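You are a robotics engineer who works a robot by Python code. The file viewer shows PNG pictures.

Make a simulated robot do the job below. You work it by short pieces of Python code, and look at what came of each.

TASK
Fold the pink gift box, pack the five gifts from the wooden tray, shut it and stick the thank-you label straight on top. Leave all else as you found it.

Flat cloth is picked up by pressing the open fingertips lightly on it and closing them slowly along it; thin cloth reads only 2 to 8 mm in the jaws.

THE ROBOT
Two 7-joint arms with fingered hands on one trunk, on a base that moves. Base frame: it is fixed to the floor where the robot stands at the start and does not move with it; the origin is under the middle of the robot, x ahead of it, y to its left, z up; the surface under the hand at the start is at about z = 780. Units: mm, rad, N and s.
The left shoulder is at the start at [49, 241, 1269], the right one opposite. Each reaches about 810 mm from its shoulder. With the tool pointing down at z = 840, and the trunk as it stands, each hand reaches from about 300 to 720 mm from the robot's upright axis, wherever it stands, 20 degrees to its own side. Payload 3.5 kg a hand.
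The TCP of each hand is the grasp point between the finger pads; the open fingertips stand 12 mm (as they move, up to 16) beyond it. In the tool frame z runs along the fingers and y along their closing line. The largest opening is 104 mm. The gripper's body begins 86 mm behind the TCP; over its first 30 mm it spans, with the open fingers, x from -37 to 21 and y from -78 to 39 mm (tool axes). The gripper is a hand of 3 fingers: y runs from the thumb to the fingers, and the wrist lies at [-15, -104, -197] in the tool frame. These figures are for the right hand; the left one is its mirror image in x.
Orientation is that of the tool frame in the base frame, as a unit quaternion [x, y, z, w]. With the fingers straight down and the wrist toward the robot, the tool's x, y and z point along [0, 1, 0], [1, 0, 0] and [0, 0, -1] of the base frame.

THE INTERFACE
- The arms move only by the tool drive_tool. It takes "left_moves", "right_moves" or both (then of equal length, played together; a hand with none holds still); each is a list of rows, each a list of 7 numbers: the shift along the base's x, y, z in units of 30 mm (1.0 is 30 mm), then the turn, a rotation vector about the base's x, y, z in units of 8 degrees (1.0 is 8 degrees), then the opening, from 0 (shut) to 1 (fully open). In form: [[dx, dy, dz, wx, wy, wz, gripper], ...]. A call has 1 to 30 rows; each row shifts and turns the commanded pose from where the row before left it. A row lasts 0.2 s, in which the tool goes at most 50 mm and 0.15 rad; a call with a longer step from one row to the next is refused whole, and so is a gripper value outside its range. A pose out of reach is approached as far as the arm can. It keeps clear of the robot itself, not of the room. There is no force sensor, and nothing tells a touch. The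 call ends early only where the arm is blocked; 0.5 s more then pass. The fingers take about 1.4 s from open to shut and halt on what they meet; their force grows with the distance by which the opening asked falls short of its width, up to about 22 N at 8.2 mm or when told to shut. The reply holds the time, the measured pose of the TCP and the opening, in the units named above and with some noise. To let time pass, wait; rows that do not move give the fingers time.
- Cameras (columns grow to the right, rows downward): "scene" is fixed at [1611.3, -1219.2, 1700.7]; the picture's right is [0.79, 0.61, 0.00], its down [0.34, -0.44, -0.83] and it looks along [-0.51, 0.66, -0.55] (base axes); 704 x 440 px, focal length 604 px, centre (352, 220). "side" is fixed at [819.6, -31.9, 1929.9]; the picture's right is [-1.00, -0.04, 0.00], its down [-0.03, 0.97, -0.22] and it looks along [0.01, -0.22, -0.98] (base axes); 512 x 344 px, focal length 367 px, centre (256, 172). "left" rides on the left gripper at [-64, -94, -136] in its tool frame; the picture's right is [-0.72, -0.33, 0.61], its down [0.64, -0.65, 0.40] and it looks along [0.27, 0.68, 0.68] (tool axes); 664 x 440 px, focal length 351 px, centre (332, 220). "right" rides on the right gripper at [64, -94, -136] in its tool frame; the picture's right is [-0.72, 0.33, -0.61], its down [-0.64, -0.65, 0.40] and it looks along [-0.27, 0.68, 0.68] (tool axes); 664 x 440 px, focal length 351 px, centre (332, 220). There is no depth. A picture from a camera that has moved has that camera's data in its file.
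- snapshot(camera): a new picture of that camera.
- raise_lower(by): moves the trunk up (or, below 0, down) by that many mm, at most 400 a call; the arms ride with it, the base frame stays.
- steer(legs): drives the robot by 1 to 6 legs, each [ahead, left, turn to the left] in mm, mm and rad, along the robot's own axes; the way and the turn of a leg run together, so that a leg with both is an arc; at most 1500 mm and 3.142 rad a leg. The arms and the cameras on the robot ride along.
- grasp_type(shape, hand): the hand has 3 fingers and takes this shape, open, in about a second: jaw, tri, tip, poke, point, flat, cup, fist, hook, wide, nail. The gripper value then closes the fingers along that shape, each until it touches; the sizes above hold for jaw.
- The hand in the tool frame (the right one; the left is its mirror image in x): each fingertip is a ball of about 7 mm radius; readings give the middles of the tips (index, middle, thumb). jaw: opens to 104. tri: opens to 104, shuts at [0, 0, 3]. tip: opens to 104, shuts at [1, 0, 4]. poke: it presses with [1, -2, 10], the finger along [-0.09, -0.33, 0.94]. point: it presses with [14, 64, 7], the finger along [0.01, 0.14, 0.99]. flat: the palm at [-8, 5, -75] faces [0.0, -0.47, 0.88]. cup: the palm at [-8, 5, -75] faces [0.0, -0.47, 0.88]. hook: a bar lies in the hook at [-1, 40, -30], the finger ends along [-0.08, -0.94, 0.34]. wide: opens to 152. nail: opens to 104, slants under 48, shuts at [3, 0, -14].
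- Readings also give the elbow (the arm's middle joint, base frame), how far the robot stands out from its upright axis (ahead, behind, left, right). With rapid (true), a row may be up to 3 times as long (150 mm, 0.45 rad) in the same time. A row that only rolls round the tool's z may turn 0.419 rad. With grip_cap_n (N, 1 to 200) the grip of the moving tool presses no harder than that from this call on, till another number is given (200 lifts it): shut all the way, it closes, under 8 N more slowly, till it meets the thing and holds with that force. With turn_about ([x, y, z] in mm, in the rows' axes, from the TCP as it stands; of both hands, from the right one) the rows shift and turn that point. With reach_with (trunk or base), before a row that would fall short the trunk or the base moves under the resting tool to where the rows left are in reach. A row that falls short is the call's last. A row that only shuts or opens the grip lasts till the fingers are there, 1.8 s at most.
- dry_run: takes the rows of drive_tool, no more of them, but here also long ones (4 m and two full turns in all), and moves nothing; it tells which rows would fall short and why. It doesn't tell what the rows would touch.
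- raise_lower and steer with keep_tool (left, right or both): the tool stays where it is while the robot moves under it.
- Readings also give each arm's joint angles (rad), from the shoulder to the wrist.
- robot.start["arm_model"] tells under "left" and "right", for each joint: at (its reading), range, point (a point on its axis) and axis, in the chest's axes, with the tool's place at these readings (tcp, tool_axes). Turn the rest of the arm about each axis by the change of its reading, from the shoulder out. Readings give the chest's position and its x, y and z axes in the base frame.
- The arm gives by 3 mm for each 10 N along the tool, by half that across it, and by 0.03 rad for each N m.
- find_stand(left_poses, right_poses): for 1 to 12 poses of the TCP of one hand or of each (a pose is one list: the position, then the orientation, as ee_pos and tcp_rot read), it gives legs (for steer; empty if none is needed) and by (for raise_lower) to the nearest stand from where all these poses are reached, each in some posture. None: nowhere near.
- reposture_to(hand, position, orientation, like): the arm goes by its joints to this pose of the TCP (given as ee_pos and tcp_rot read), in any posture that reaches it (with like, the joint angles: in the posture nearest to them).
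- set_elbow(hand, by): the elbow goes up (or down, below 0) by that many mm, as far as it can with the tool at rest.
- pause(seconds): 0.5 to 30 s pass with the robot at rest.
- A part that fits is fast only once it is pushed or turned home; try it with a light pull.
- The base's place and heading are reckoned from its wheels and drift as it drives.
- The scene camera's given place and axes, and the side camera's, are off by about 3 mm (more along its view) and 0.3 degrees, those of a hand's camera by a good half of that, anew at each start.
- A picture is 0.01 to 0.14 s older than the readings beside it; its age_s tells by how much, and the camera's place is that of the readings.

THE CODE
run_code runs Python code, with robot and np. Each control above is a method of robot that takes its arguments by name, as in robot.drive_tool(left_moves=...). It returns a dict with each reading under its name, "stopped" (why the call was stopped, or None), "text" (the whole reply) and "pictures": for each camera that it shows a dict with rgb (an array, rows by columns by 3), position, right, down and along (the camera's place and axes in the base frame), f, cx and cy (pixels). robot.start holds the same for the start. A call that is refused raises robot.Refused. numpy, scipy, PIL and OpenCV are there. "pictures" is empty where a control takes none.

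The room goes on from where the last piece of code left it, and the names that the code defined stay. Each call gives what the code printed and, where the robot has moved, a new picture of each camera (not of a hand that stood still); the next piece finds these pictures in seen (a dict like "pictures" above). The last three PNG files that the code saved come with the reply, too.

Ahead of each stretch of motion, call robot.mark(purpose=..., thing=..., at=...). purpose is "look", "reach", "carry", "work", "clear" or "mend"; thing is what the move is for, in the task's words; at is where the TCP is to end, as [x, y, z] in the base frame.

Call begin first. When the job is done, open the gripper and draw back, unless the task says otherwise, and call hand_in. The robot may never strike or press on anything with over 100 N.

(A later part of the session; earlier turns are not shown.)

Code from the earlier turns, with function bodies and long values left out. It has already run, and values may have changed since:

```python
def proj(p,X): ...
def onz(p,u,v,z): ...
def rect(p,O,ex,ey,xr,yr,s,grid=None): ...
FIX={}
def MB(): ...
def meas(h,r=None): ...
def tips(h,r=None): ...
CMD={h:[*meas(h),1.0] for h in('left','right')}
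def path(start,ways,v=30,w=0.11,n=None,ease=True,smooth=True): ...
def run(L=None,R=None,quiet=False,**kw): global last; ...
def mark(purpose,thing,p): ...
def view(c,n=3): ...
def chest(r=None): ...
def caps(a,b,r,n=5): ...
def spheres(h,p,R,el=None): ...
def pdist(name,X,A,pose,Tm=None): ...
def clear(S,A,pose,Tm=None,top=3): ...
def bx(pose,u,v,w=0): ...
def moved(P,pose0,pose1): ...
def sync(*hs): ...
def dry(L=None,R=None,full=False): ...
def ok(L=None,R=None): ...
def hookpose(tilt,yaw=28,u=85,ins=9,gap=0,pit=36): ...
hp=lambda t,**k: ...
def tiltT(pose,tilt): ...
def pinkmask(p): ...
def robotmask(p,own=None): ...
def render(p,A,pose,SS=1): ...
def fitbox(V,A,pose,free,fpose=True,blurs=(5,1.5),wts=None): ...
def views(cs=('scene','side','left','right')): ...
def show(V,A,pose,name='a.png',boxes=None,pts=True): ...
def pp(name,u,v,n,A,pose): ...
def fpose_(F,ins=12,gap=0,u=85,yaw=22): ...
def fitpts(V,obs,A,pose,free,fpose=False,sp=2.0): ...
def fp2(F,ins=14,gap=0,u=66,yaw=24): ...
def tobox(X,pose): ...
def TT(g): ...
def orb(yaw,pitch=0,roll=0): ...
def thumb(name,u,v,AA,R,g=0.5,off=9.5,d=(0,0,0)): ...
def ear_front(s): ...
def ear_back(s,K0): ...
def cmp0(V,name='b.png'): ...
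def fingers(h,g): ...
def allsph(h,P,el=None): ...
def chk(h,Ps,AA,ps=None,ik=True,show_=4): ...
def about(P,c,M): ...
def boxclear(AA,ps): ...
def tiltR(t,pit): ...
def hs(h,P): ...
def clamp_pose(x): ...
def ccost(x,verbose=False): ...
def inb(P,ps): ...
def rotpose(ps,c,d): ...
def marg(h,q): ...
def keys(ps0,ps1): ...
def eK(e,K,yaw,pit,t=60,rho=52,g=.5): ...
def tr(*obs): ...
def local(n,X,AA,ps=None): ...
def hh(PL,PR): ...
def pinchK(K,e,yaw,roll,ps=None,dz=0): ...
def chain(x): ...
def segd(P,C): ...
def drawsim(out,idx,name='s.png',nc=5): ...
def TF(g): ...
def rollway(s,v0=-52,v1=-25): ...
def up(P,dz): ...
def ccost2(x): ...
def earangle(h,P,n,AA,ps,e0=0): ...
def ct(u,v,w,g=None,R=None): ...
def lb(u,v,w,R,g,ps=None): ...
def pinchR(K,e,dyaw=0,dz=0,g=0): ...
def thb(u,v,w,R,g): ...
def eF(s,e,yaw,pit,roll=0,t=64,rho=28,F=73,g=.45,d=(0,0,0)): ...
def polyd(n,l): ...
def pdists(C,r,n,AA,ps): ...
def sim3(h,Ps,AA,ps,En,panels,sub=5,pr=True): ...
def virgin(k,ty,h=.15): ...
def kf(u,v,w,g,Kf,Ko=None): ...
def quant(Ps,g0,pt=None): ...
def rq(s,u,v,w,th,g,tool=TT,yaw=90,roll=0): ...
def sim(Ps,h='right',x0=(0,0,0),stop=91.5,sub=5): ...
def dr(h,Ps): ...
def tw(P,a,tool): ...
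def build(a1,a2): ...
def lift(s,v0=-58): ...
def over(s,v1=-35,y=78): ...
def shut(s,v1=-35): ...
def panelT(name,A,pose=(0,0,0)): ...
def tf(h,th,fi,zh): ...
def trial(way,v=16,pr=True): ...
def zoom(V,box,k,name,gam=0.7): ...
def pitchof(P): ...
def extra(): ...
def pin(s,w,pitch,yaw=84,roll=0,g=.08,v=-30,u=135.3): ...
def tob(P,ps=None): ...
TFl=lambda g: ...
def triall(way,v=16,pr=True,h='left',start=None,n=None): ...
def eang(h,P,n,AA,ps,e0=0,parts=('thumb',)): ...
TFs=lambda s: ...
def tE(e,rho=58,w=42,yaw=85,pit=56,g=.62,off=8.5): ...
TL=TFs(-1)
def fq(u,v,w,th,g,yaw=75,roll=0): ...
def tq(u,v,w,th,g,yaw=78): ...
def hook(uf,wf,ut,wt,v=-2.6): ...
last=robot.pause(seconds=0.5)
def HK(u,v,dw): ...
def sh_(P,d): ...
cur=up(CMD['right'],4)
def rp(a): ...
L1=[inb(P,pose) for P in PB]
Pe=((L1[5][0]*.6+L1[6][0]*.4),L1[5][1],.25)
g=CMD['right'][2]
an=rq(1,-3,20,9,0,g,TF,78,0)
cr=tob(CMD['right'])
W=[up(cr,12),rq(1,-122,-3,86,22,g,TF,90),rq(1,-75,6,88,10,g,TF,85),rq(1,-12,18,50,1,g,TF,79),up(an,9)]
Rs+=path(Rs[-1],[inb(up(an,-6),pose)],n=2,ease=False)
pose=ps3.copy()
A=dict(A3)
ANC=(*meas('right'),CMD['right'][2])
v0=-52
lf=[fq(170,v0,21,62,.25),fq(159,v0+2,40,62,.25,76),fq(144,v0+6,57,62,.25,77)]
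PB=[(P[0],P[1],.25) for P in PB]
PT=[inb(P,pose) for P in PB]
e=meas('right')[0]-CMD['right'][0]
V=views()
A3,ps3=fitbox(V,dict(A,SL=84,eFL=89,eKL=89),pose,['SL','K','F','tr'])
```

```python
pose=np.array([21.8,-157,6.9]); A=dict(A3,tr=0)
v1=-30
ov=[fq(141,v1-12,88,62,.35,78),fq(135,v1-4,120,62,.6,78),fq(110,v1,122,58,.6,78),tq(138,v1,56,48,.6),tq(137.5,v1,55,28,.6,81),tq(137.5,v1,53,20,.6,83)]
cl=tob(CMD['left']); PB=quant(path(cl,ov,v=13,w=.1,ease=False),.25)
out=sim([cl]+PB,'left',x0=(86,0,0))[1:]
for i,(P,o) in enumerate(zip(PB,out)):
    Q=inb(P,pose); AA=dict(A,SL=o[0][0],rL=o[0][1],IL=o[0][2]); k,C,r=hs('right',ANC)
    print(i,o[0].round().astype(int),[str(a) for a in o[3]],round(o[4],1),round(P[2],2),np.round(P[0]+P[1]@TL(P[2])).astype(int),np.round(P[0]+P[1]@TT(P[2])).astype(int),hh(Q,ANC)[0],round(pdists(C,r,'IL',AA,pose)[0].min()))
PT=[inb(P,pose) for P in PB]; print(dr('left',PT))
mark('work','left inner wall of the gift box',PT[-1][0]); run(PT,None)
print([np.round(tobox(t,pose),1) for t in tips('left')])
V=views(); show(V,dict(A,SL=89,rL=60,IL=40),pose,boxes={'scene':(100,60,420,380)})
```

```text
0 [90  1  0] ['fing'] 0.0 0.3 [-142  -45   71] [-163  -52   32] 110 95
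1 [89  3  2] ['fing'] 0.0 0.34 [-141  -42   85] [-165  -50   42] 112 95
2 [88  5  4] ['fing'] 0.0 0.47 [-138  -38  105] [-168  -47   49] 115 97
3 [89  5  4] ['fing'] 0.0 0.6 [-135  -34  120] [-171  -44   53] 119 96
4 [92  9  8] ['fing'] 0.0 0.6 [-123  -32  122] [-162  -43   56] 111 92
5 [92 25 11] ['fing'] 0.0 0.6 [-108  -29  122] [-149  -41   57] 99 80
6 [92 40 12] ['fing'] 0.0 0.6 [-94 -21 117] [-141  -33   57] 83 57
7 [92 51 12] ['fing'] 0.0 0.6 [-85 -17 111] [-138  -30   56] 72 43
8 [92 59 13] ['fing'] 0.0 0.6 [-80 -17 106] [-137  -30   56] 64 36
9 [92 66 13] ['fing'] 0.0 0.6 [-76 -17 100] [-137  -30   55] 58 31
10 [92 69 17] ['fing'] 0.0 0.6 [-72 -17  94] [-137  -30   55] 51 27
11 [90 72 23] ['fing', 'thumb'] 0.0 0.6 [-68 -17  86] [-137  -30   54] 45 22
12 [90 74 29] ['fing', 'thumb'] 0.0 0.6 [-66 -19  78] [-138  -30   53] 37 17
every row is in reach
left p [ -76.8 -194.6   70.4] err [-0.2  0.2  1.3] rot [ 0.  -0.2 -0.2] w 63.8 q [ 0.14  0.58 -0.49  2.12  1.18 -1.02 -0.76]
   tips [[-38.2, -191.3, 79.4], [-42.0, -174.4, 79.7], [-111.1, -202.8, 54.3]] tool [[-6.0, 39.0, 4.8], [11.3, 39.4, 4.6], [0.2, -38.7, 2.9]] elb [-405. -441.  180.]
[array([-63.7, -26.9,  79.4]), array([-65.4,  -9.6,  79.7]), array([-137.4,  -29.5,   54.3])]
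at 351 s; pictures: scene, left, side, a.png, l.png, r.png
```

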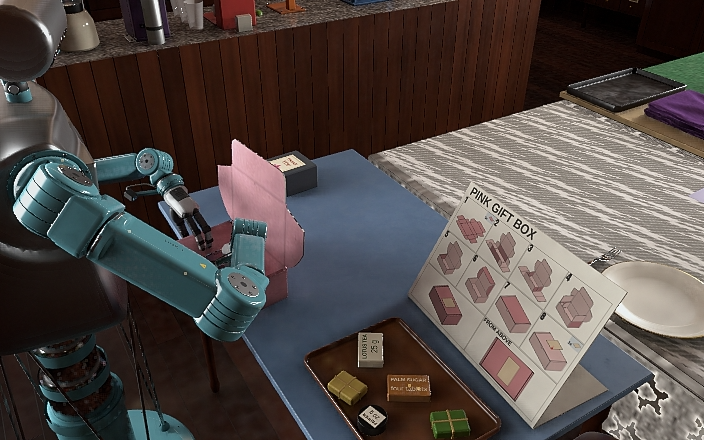

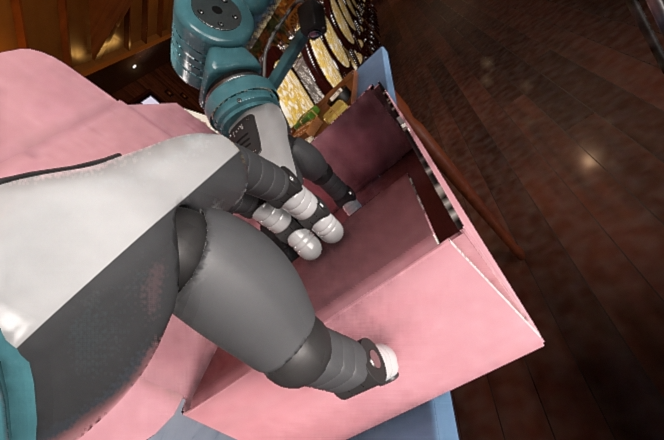

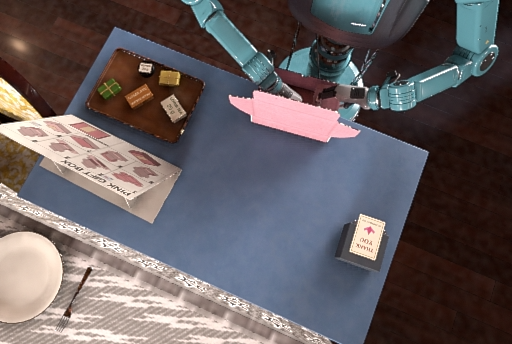

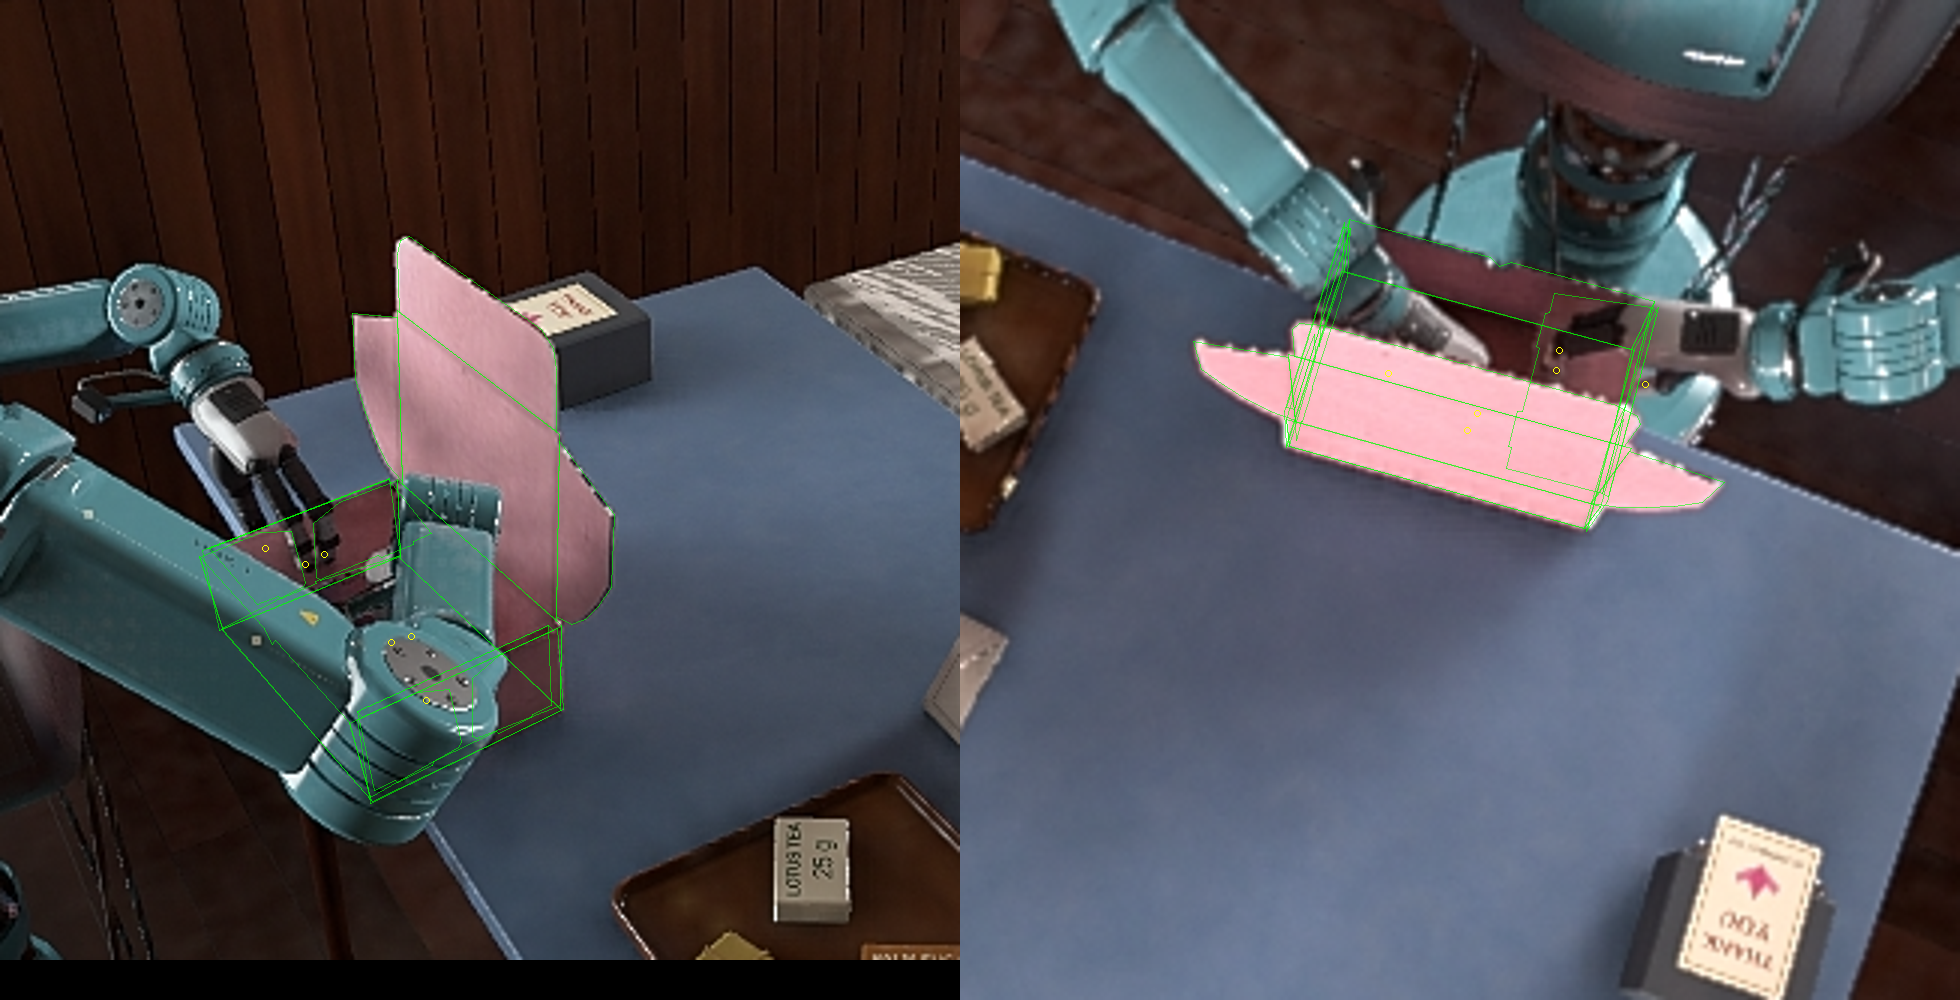

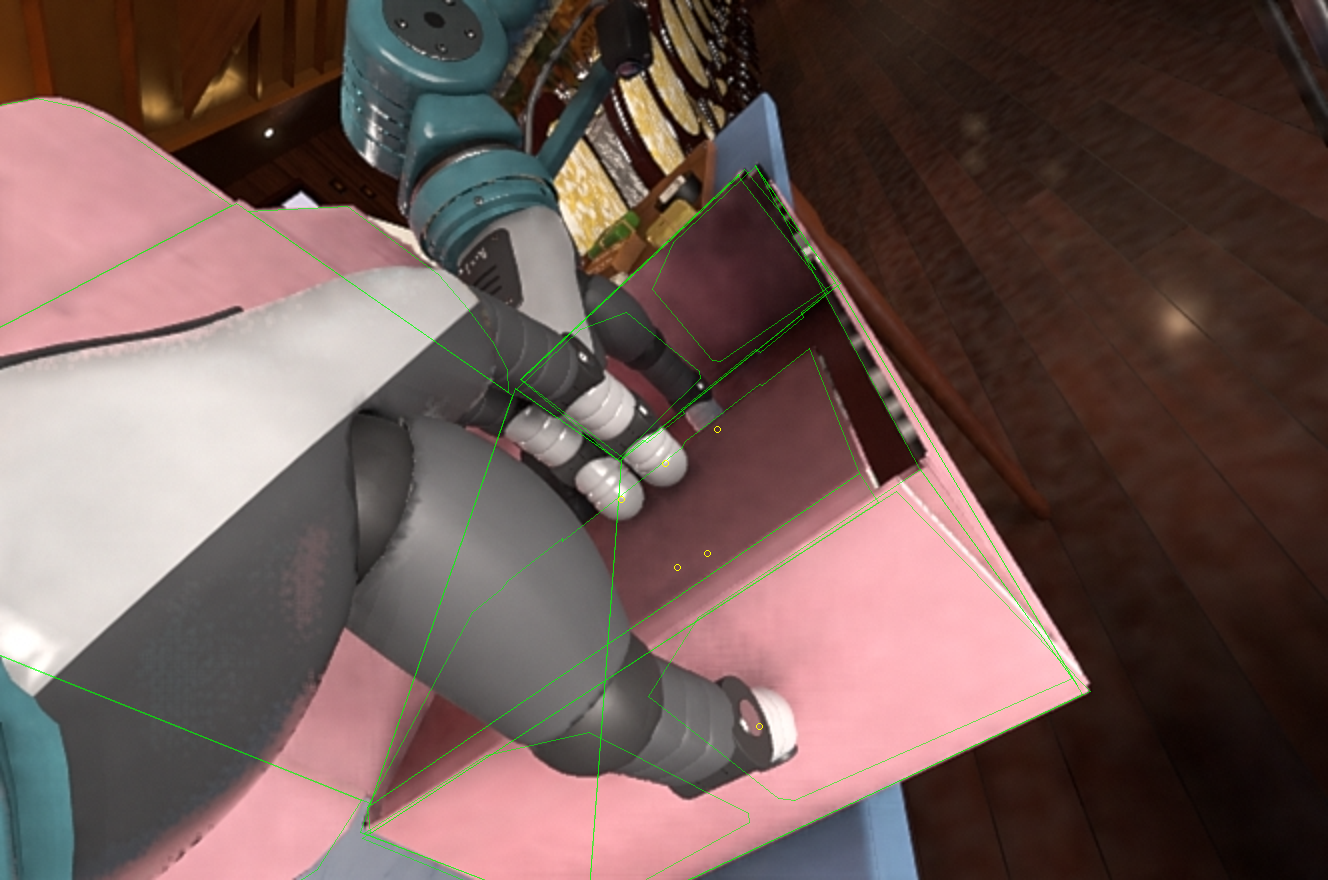

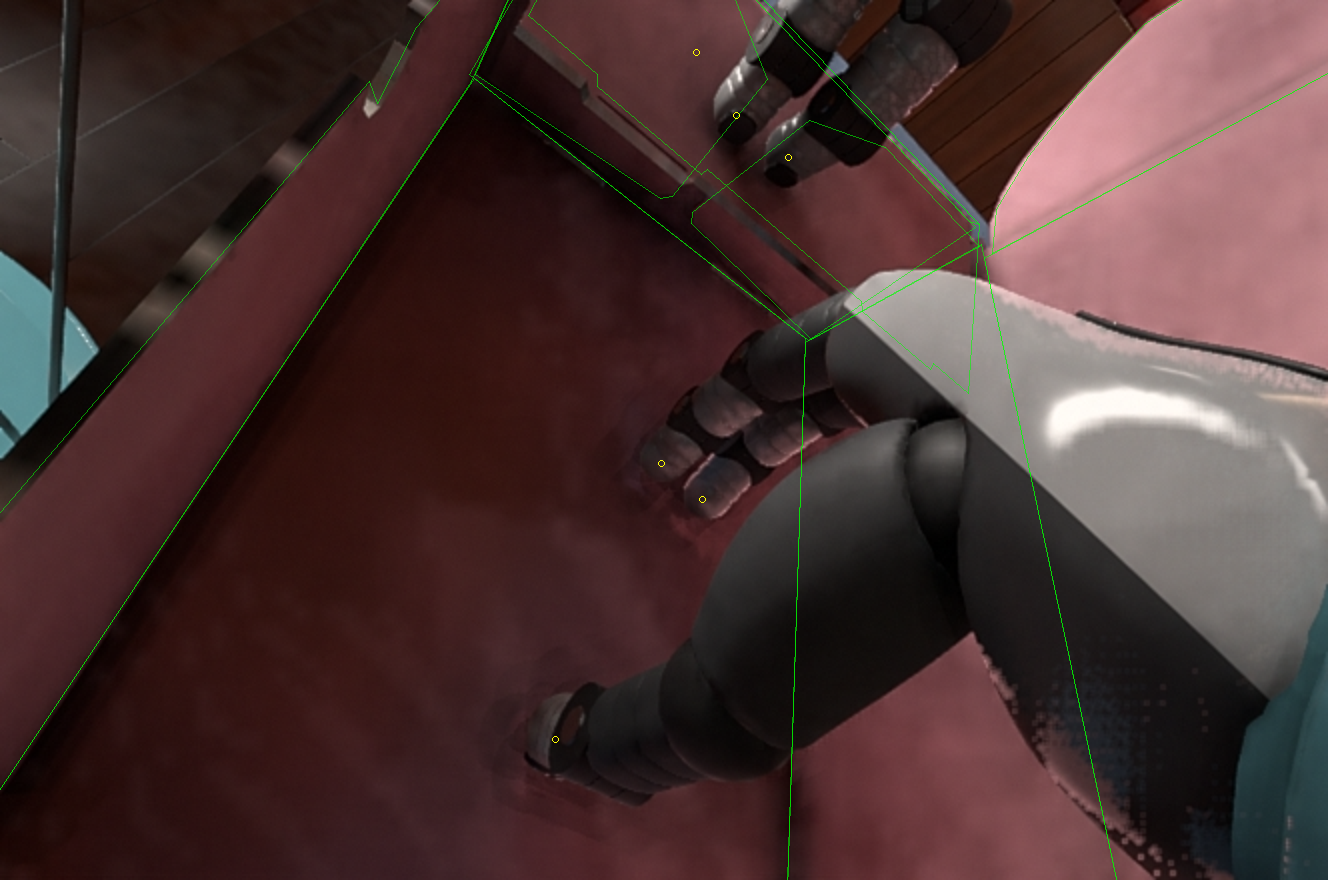

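```python
sh=[tq(137.5,-25,48,10,.5,84),tq(137,-19,37,0,.37,85),tq(136.5,-16,25,-5,.26,85)]
cl=tob(CMD['left']); PB=quant(path(cl,sh,n=8,ease=False),.6)
Pb=tq(135,-16,25,3,.08,85)
Q=path(PB[-1],[Pb],n=6,ease=False); PB+=[(P[0],P[1],g) for P,g in zip(Q,[.19,.12,.05,0,0,0])]; PB+=[PB[-1]]
PT=[inb(P,pose) for P in PB]; print([hh(P,ANC)[0] for P in PT],[round(P[2],2) for P in PT]); print(dr('left',PT)); chk('left',PT[:8],dict(A,SL=90,rL=90,IL=90))
if min(hh(P,ANC)[0] for P in PT)>8:
    mark('work','left inner wall of the gift box',PT[-1][0]); run(PT,None); extra()
    print([np.round(tobox(t,pose),1) for t in tips('left')])
    Vr=view('right',4); zoom(Vr,(210,0,510,200),4,'z1.png',.55)
```

```text
[33, 31, 26, 23, 21, 20, 17, 17, 21, 25, 29, 33, 34, 36, 36] [0.6, np.float64(0.54), np.float64(0.54), np.float64(0.47), np.float64(0.43), np.float64(0.39), np.float64(0.33), np.float64(0.26), 0.19, 0.12, 0.05, 0, 0, 0, 0]
every row is in reach
 chk left 8 ikerr 0 [('thumb', 'SL', -3, '@7'), ('thumb', 'rL', 0, '@5'), ('thenar', 'rL', 3, '@7'), ('thenar', 'SL', 8, '@6'), ('palm', 'IL', 10, '@7'), ('fing', 'base', 11, '@7')]
left p [ -97.9 -186.3   27.6] err [ 1.   0.3 -1. ] rot [ 0.1 -0.2 -0.2] w 24.0 q [ 0.29  0.56 -0.64  2.03  0.97 -1.22 -0.63]
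   tips [[-79.2, -188.5, 23.8], [-80.9, -171.6, 24.8], [-111.9, -190.5, 25.2]] tool [[-5.9, 17.6, 4.8], [11.0, 19.4, 3.9], [-1.2, -14.7, 1.6]] elb [-394. -404.  180.]
[]
[array([-104. ,  -19.2,   23.8]), array([-103.7,   -2.2,   24.8]), array([-136.8,  -17.2,   25.2])]
at 355 s; pictures: scene, left, side, z1.png
```

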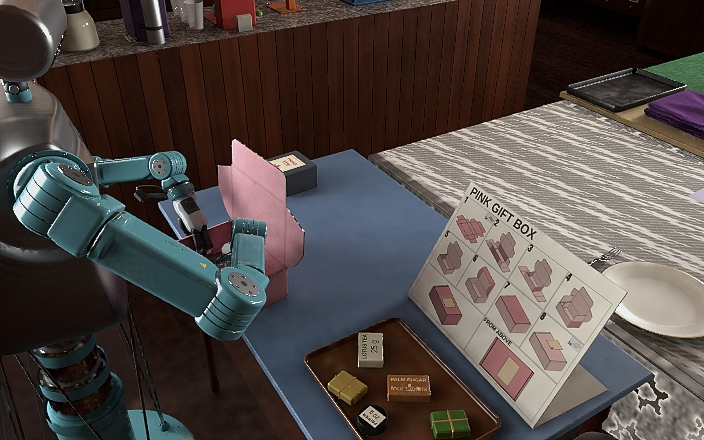

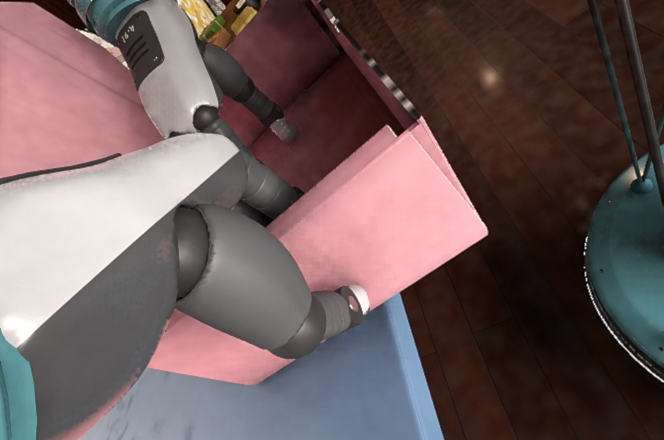

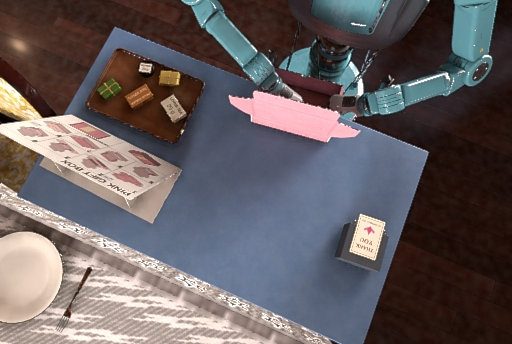

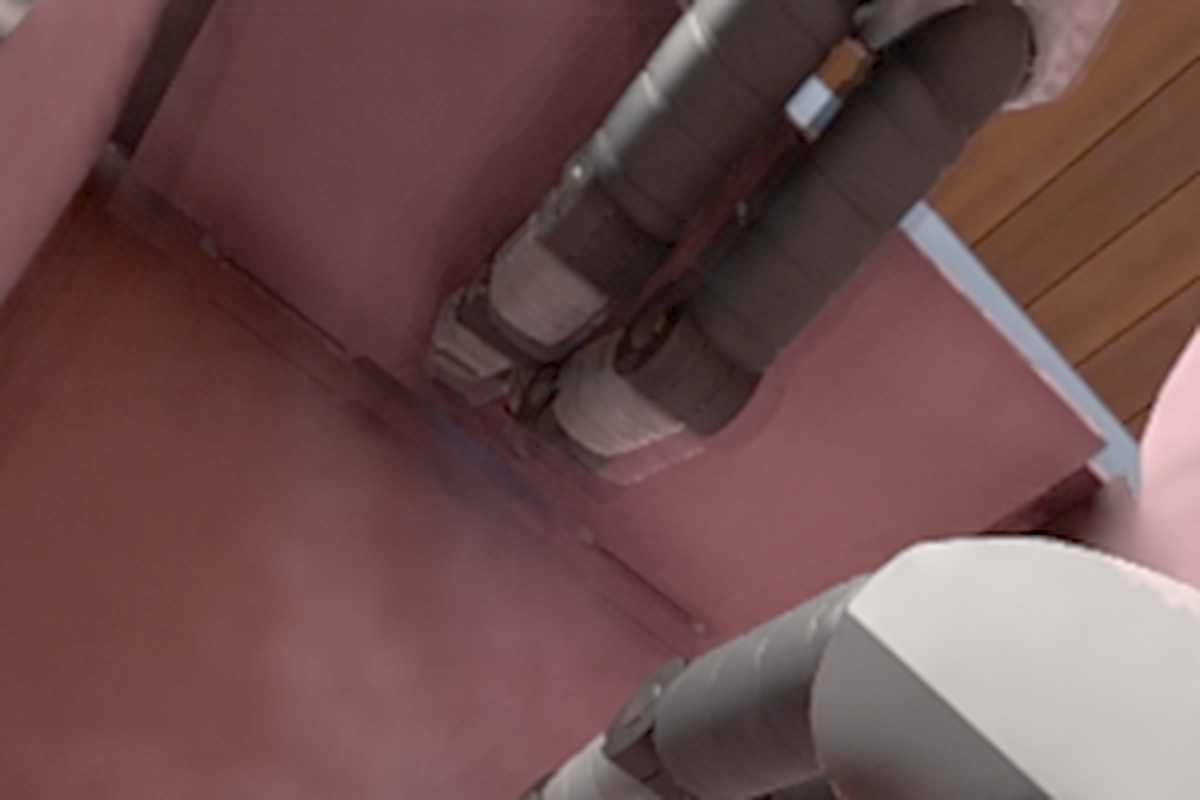

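```python
last=robot.snapshot(camera='right'); print(last['left_width'],[np.round(tobox(t,pose),1) for t in tips('left')])
Vr=view('right',5); zoom(Vr,(210,0,510,200),4,'z1.png',.55)
```

```text
Traceback (most recent call last):
  File "code158", line 1, in <module>
    last=robot.snapshot(camera='right'); print(last['left_width'],[np.round(tobox(t,pose),1) for t in tips('left')])
                                               ~~~~^^^^^^^^^^^^^^
KeyError: 'left_width'
at 355 s; pictures: none, as the robot has not moved
```

```python
last=robot.pause(seconds=0.5); print(last['left_width'],[np.round(tobox(t,pose),1) for t in tips('left')]); extra()
Vr=view('right',5); zoom(Vr,(210,0,510,200),4,'z1.png',.55)
```

```text
10.5 [array([-114.7,  -20.1,   27.2]), array([-115.3,   -4. ,   27. ]), array([-133.7,  -17.3,   28.4])]
[]
at 356 s; pictures: scene, left, side, z1.png
```

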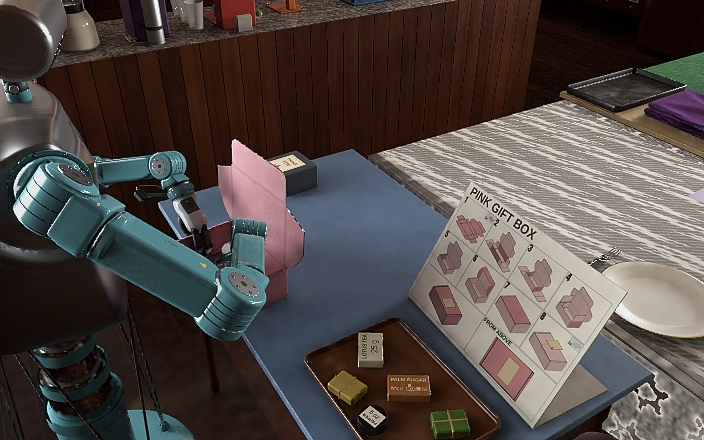

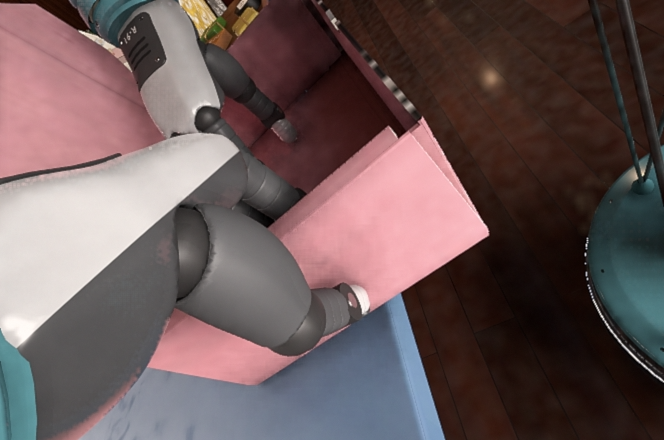

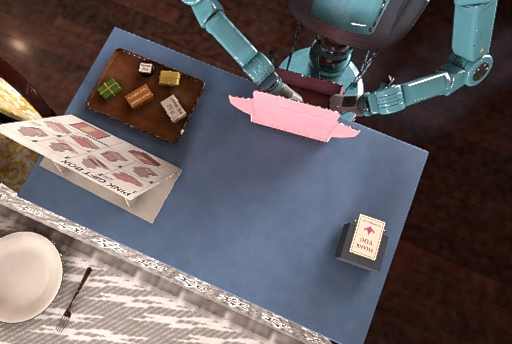

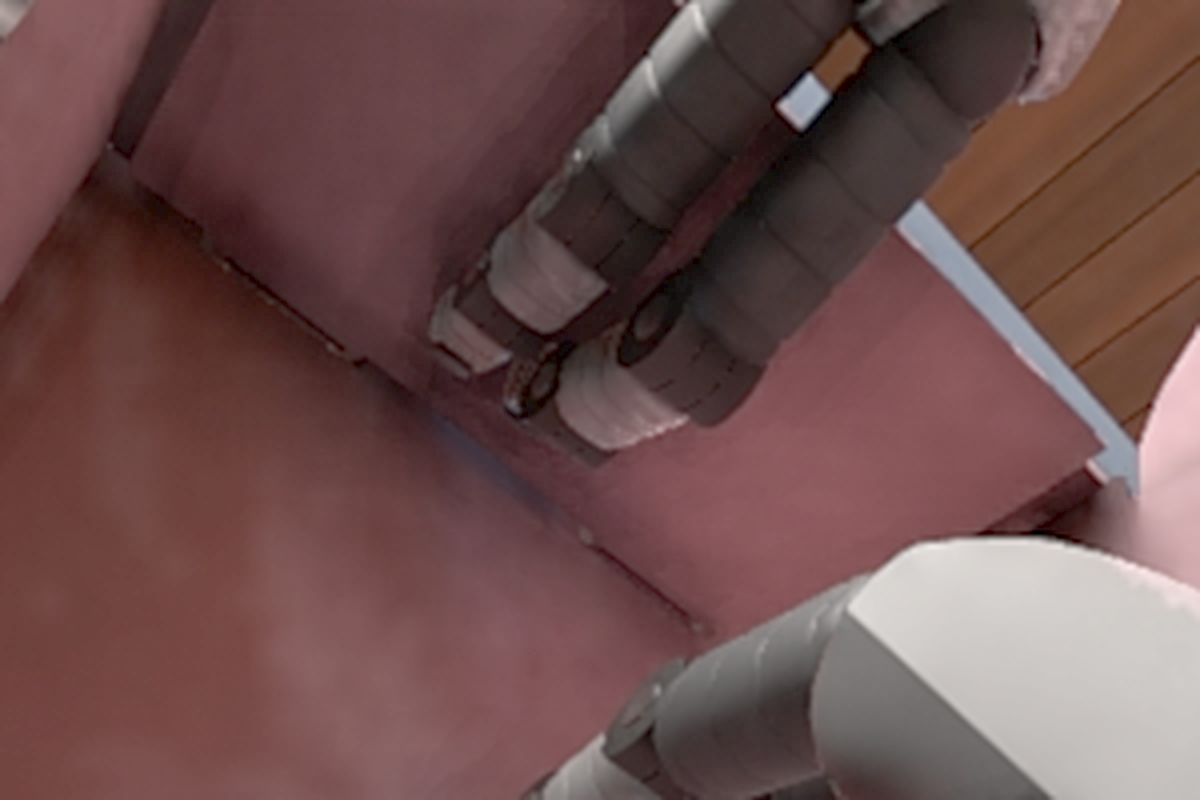

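```python
V0=Vr
cur=CMD['left']; P=up(cur,-15)
Ps=path(cur,[P],n=6,ease=False)+[P]
mark('work','left inner wall of the gift box',P[0]); run(Ps,None,grip_cap_n=8); extra()
print([np.round(tobox(t,pose),1) for t in tips('left')])
Vr=view('right',5); zoom(Vr,(210,0,510,200),4,'z1.png',.55)
```

```text
left p [-100.3 -186.    16.4] err [-1.4  0.7  2.8] rot [ 0.1 -0.2 -0.2] w 11.7 q [ 0.28  0.56 -0.64  2.    0.96 -1.19 -0.66]
   tips [[-88.8, -190.7, 13.5], [-90.6, -171.7, 14.2], [-110.0, -188.6, 13.3]] tool [[-6.9, 10.1, 3.5], [12.1, 12.2, 2.9], [-0.6, -10.2, 2.5]] elb [-396. -409.  180.]
[]
[array([-113.8,  -20.2,   13.5]), array([-113.4,   -1.1,   14.2]), array([-134.6,  -15.6,   13.3])]
at 358 s; pictures: scene, left, side, z1.png
```

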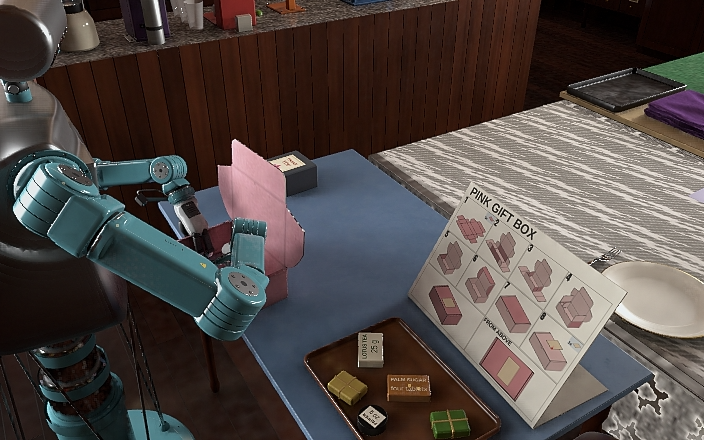

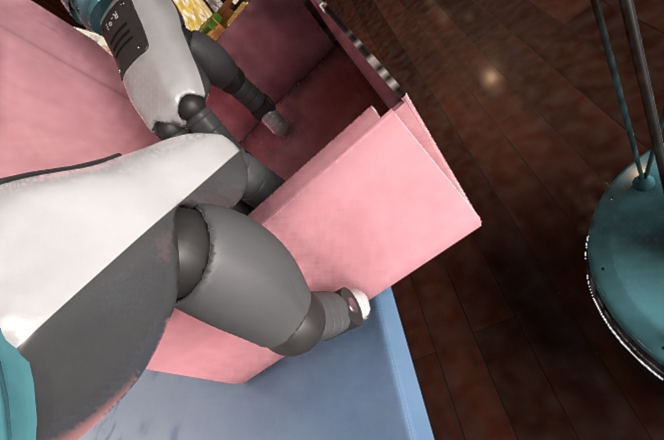

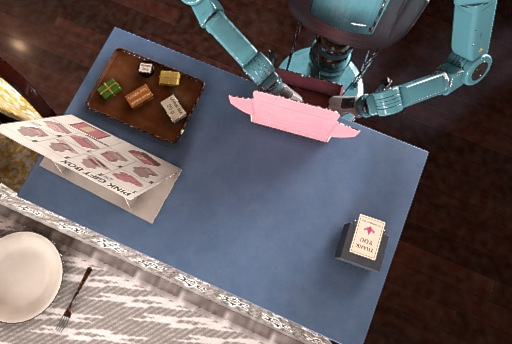

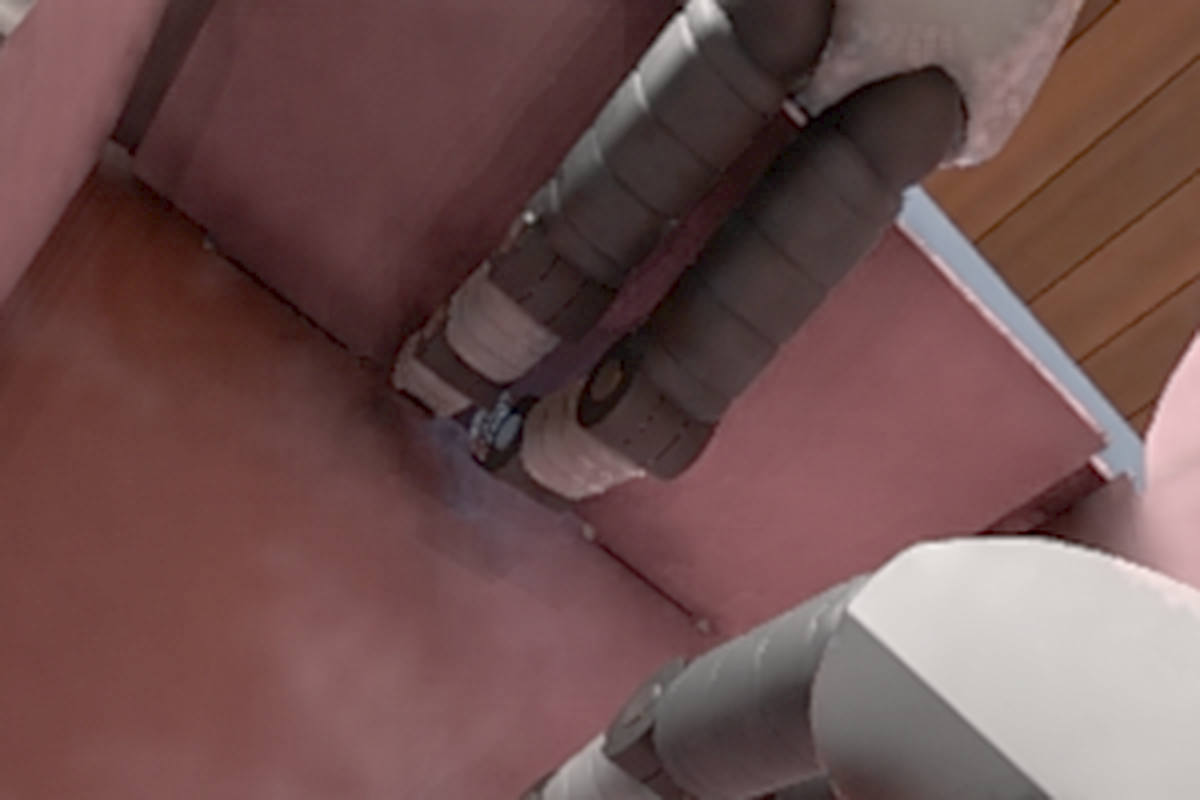

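```python
Vs=view('side',8); Vc=view('scene',8)
zoom(Vs,(80,40,215,150),9,'z1.png',.8); zoom(Vc,(300,310,510,440),6,'z2.png',.8)
print(FIX['side']['position'],FIX['scene']['position'])
zoom(Vc,(405,170,640,430),5,'z3.png',.9)
```

```text
[ -42.28  322.51 1152.17] [1126.92 -490.72  921.23]
at 358 s; pictures: z1.png, z2.png, z3.png
```

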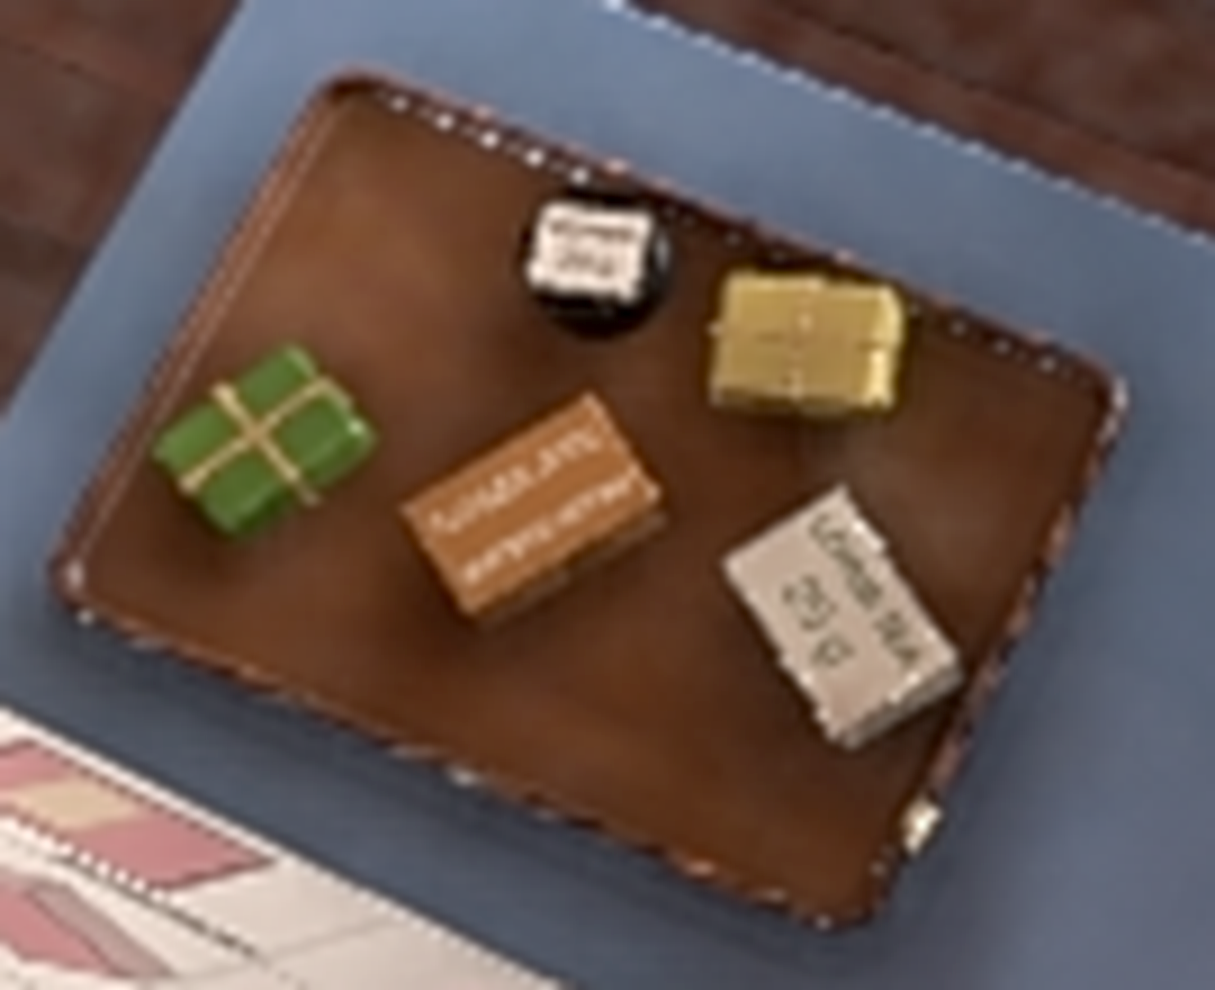

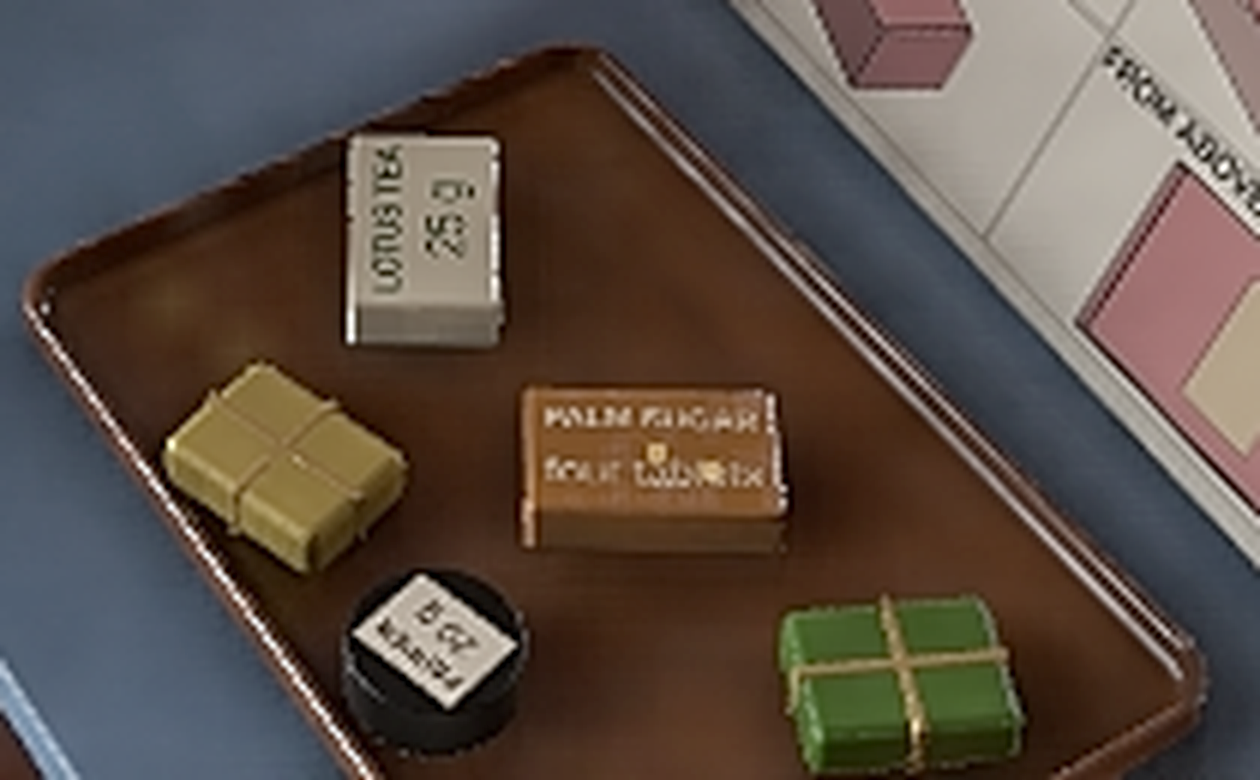

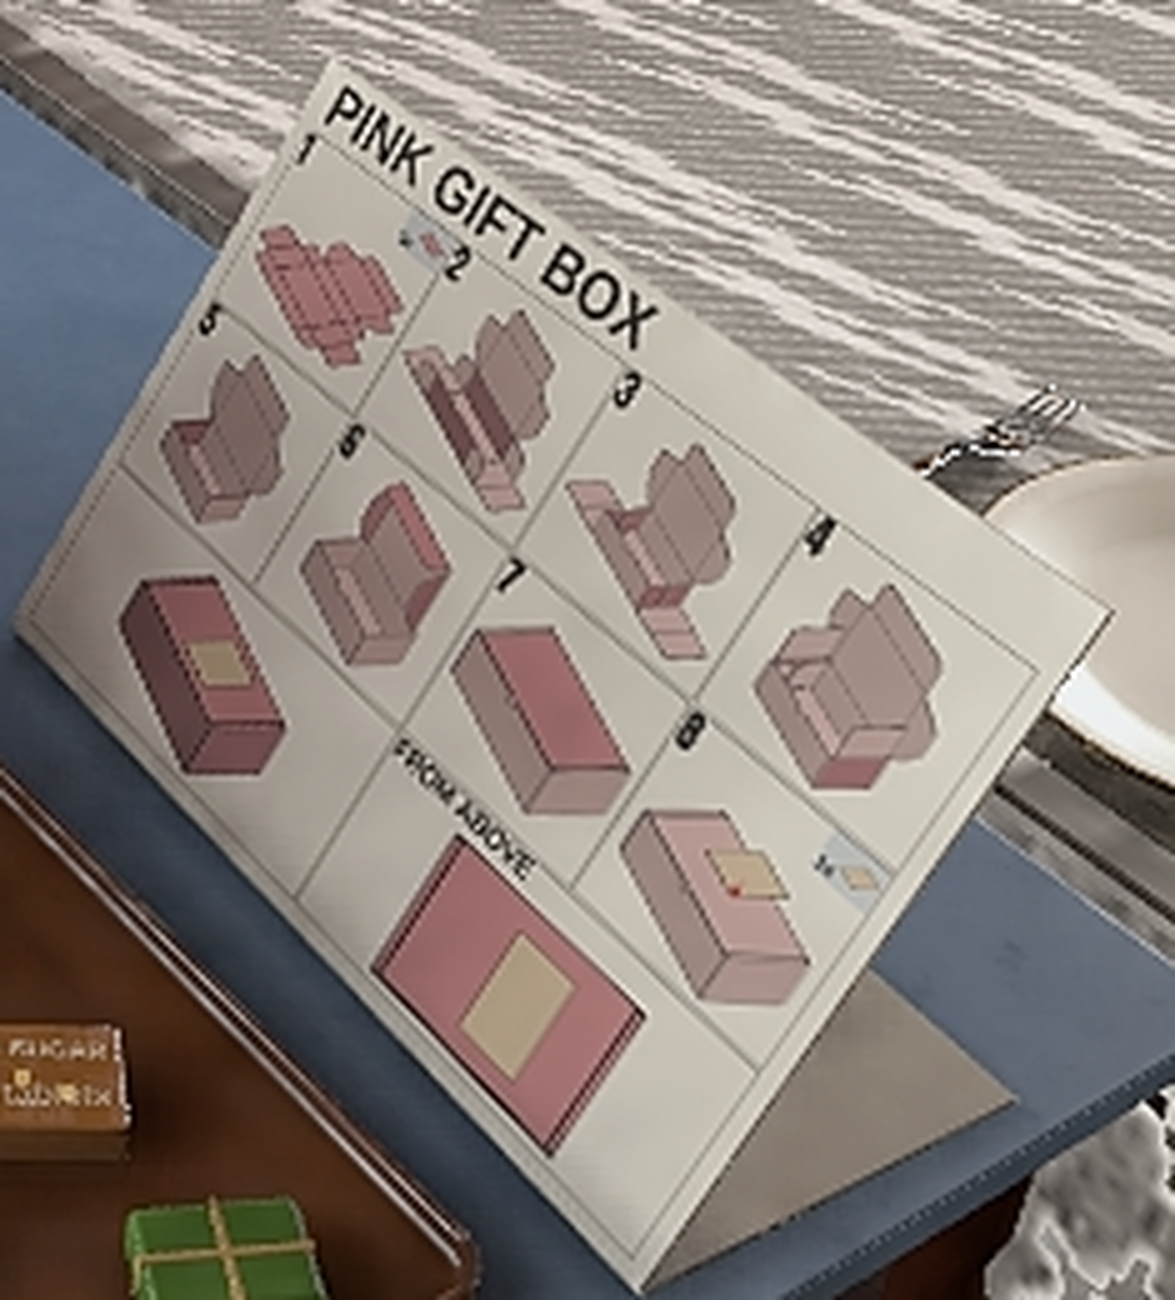

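```python
def sd(p): return (Vs,(80+p[0]/9,40+p[1]/9))
def sc(p): return (Vc,(300+p[0]/6,310+p[1]/6))
G={'tea':[((838,485),(348,303)),((955,665),(348,135)),((838,738),(497,135)),((722,560),(500,303))],
'sugar':[((660,492),(525,390)),((472,615),(773,390)),((402,512),(787,513)),((592,393),(525,513))],
'yellow':[((893,280),(163,445)),((880,400),(260,362)),((712,392),(405,460)),((727,270),(310,545))],
'green':[((365,425),(783,605)),((225,528),(985,595)),((152,445),(1018,722)),((292,342),(805,738))],
'pepper':[((653,212),(353,635)),((640,300),(422,573)),((527,288),(520,645)),((543,200),(450,707))]}
GF={}
for k,v in G.items():
    X=np.array([tr(sd(a),sc(b))[0] for a,b in v]); res=[max(tr(sd(a),sc(b))[1]) for a,b in v]
    z=X[:,2].mean(); Y=np.array([onz(Vc,*sc(b)[1],z) for a,b in v])
    e1=(Y[1]-Y[0]+Y[2]-Y[3])/2; e2=(Y[3]-Y[0]+Y[2]-Y[1])/2
    if np.linalg.norm(e1)<np.linalg.norm(e2): e1,e2=e2,e1
    GF[k]=dict(c=X.mean(0),L=np.linalg.norm(e1),W=np.linalg.norm(e2),ang=np.degrees(np.arctan2(e1[1],e1[0]))%180)
    print(k,X.mean(0).round(1),X[:,2].round(),res,{a:round(float(b),1) for a,b in GF[k].items() if a!='c'})
# heights from the vertical edges in the scene picture
for k,top,bot in[('tea',(348,303),(350,346)),('sugar',(525,513),(528,548)),('green',(805,738),(812,772)),('yellow',(310,545),(308,575))]:
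    X=onz(Vc,*sc(top)[1],GF[k]['c'][2]); hs_=np.arange(5,60,.5); d=[np.linalg.norm(proj(Vc,X-[0,0,h])-np.array(sc(bot)[1])) for h in hs_]; print(k,'height',hs_[np.argmin(d)])
print('pepper dia',np.linalg.norm(onz(Vc,*sc((345,645))[1],GF['pepper']['c'][2])-onz(Vc,*sc((527,645))[1],GF['pepper']['c'][2])))
im=rect(Vs,[0,0,30],[1,0,0],[0,1,0],(280,720),(-200,200),2.5,grid=50); im.save('z1.png')
```

```text
tea [390.    6.1  23.9] [25. 22. 23. 25.] [0.0, 1.3, 0.2, 0.1] {'L': 78.8, 'W': 51.3, 'ang': 147.5}
sugar [512.5  12.5  23. ] [24. 23. 23. 22.] [1.4, 0.8, 0.2, 0.1] {'L': 81.0, 'W': 50.1, 'ang': 58.7}
yellow [451.2 -87.1  21.7] [23. 21. 19. 23.] [1.0, 1.4, 0.1, 0.1] {'L': 61.6, 'W': 45.7, 'ang': 17.8}
green [617.2  28.   22.5] [24. 23. 21. 22.] [1.0, 0.7, 0.9, 1.1] {'L': 62.9, 'W': 46.9, 'ang': 62.9}
pepper [538.3 -86.1  23.6] [25. 21. 22. 26.] [1.8, 1.1, 0.8, 0.1] {'L': 38.8, 'W': 31.3, 'ang': 16.0}
tea height 20.5
sugar height 16.0
green height 15.0
yellow height 14.0
pepper dia 54.63724719028922
at 358 s; pictures: z1.png
```

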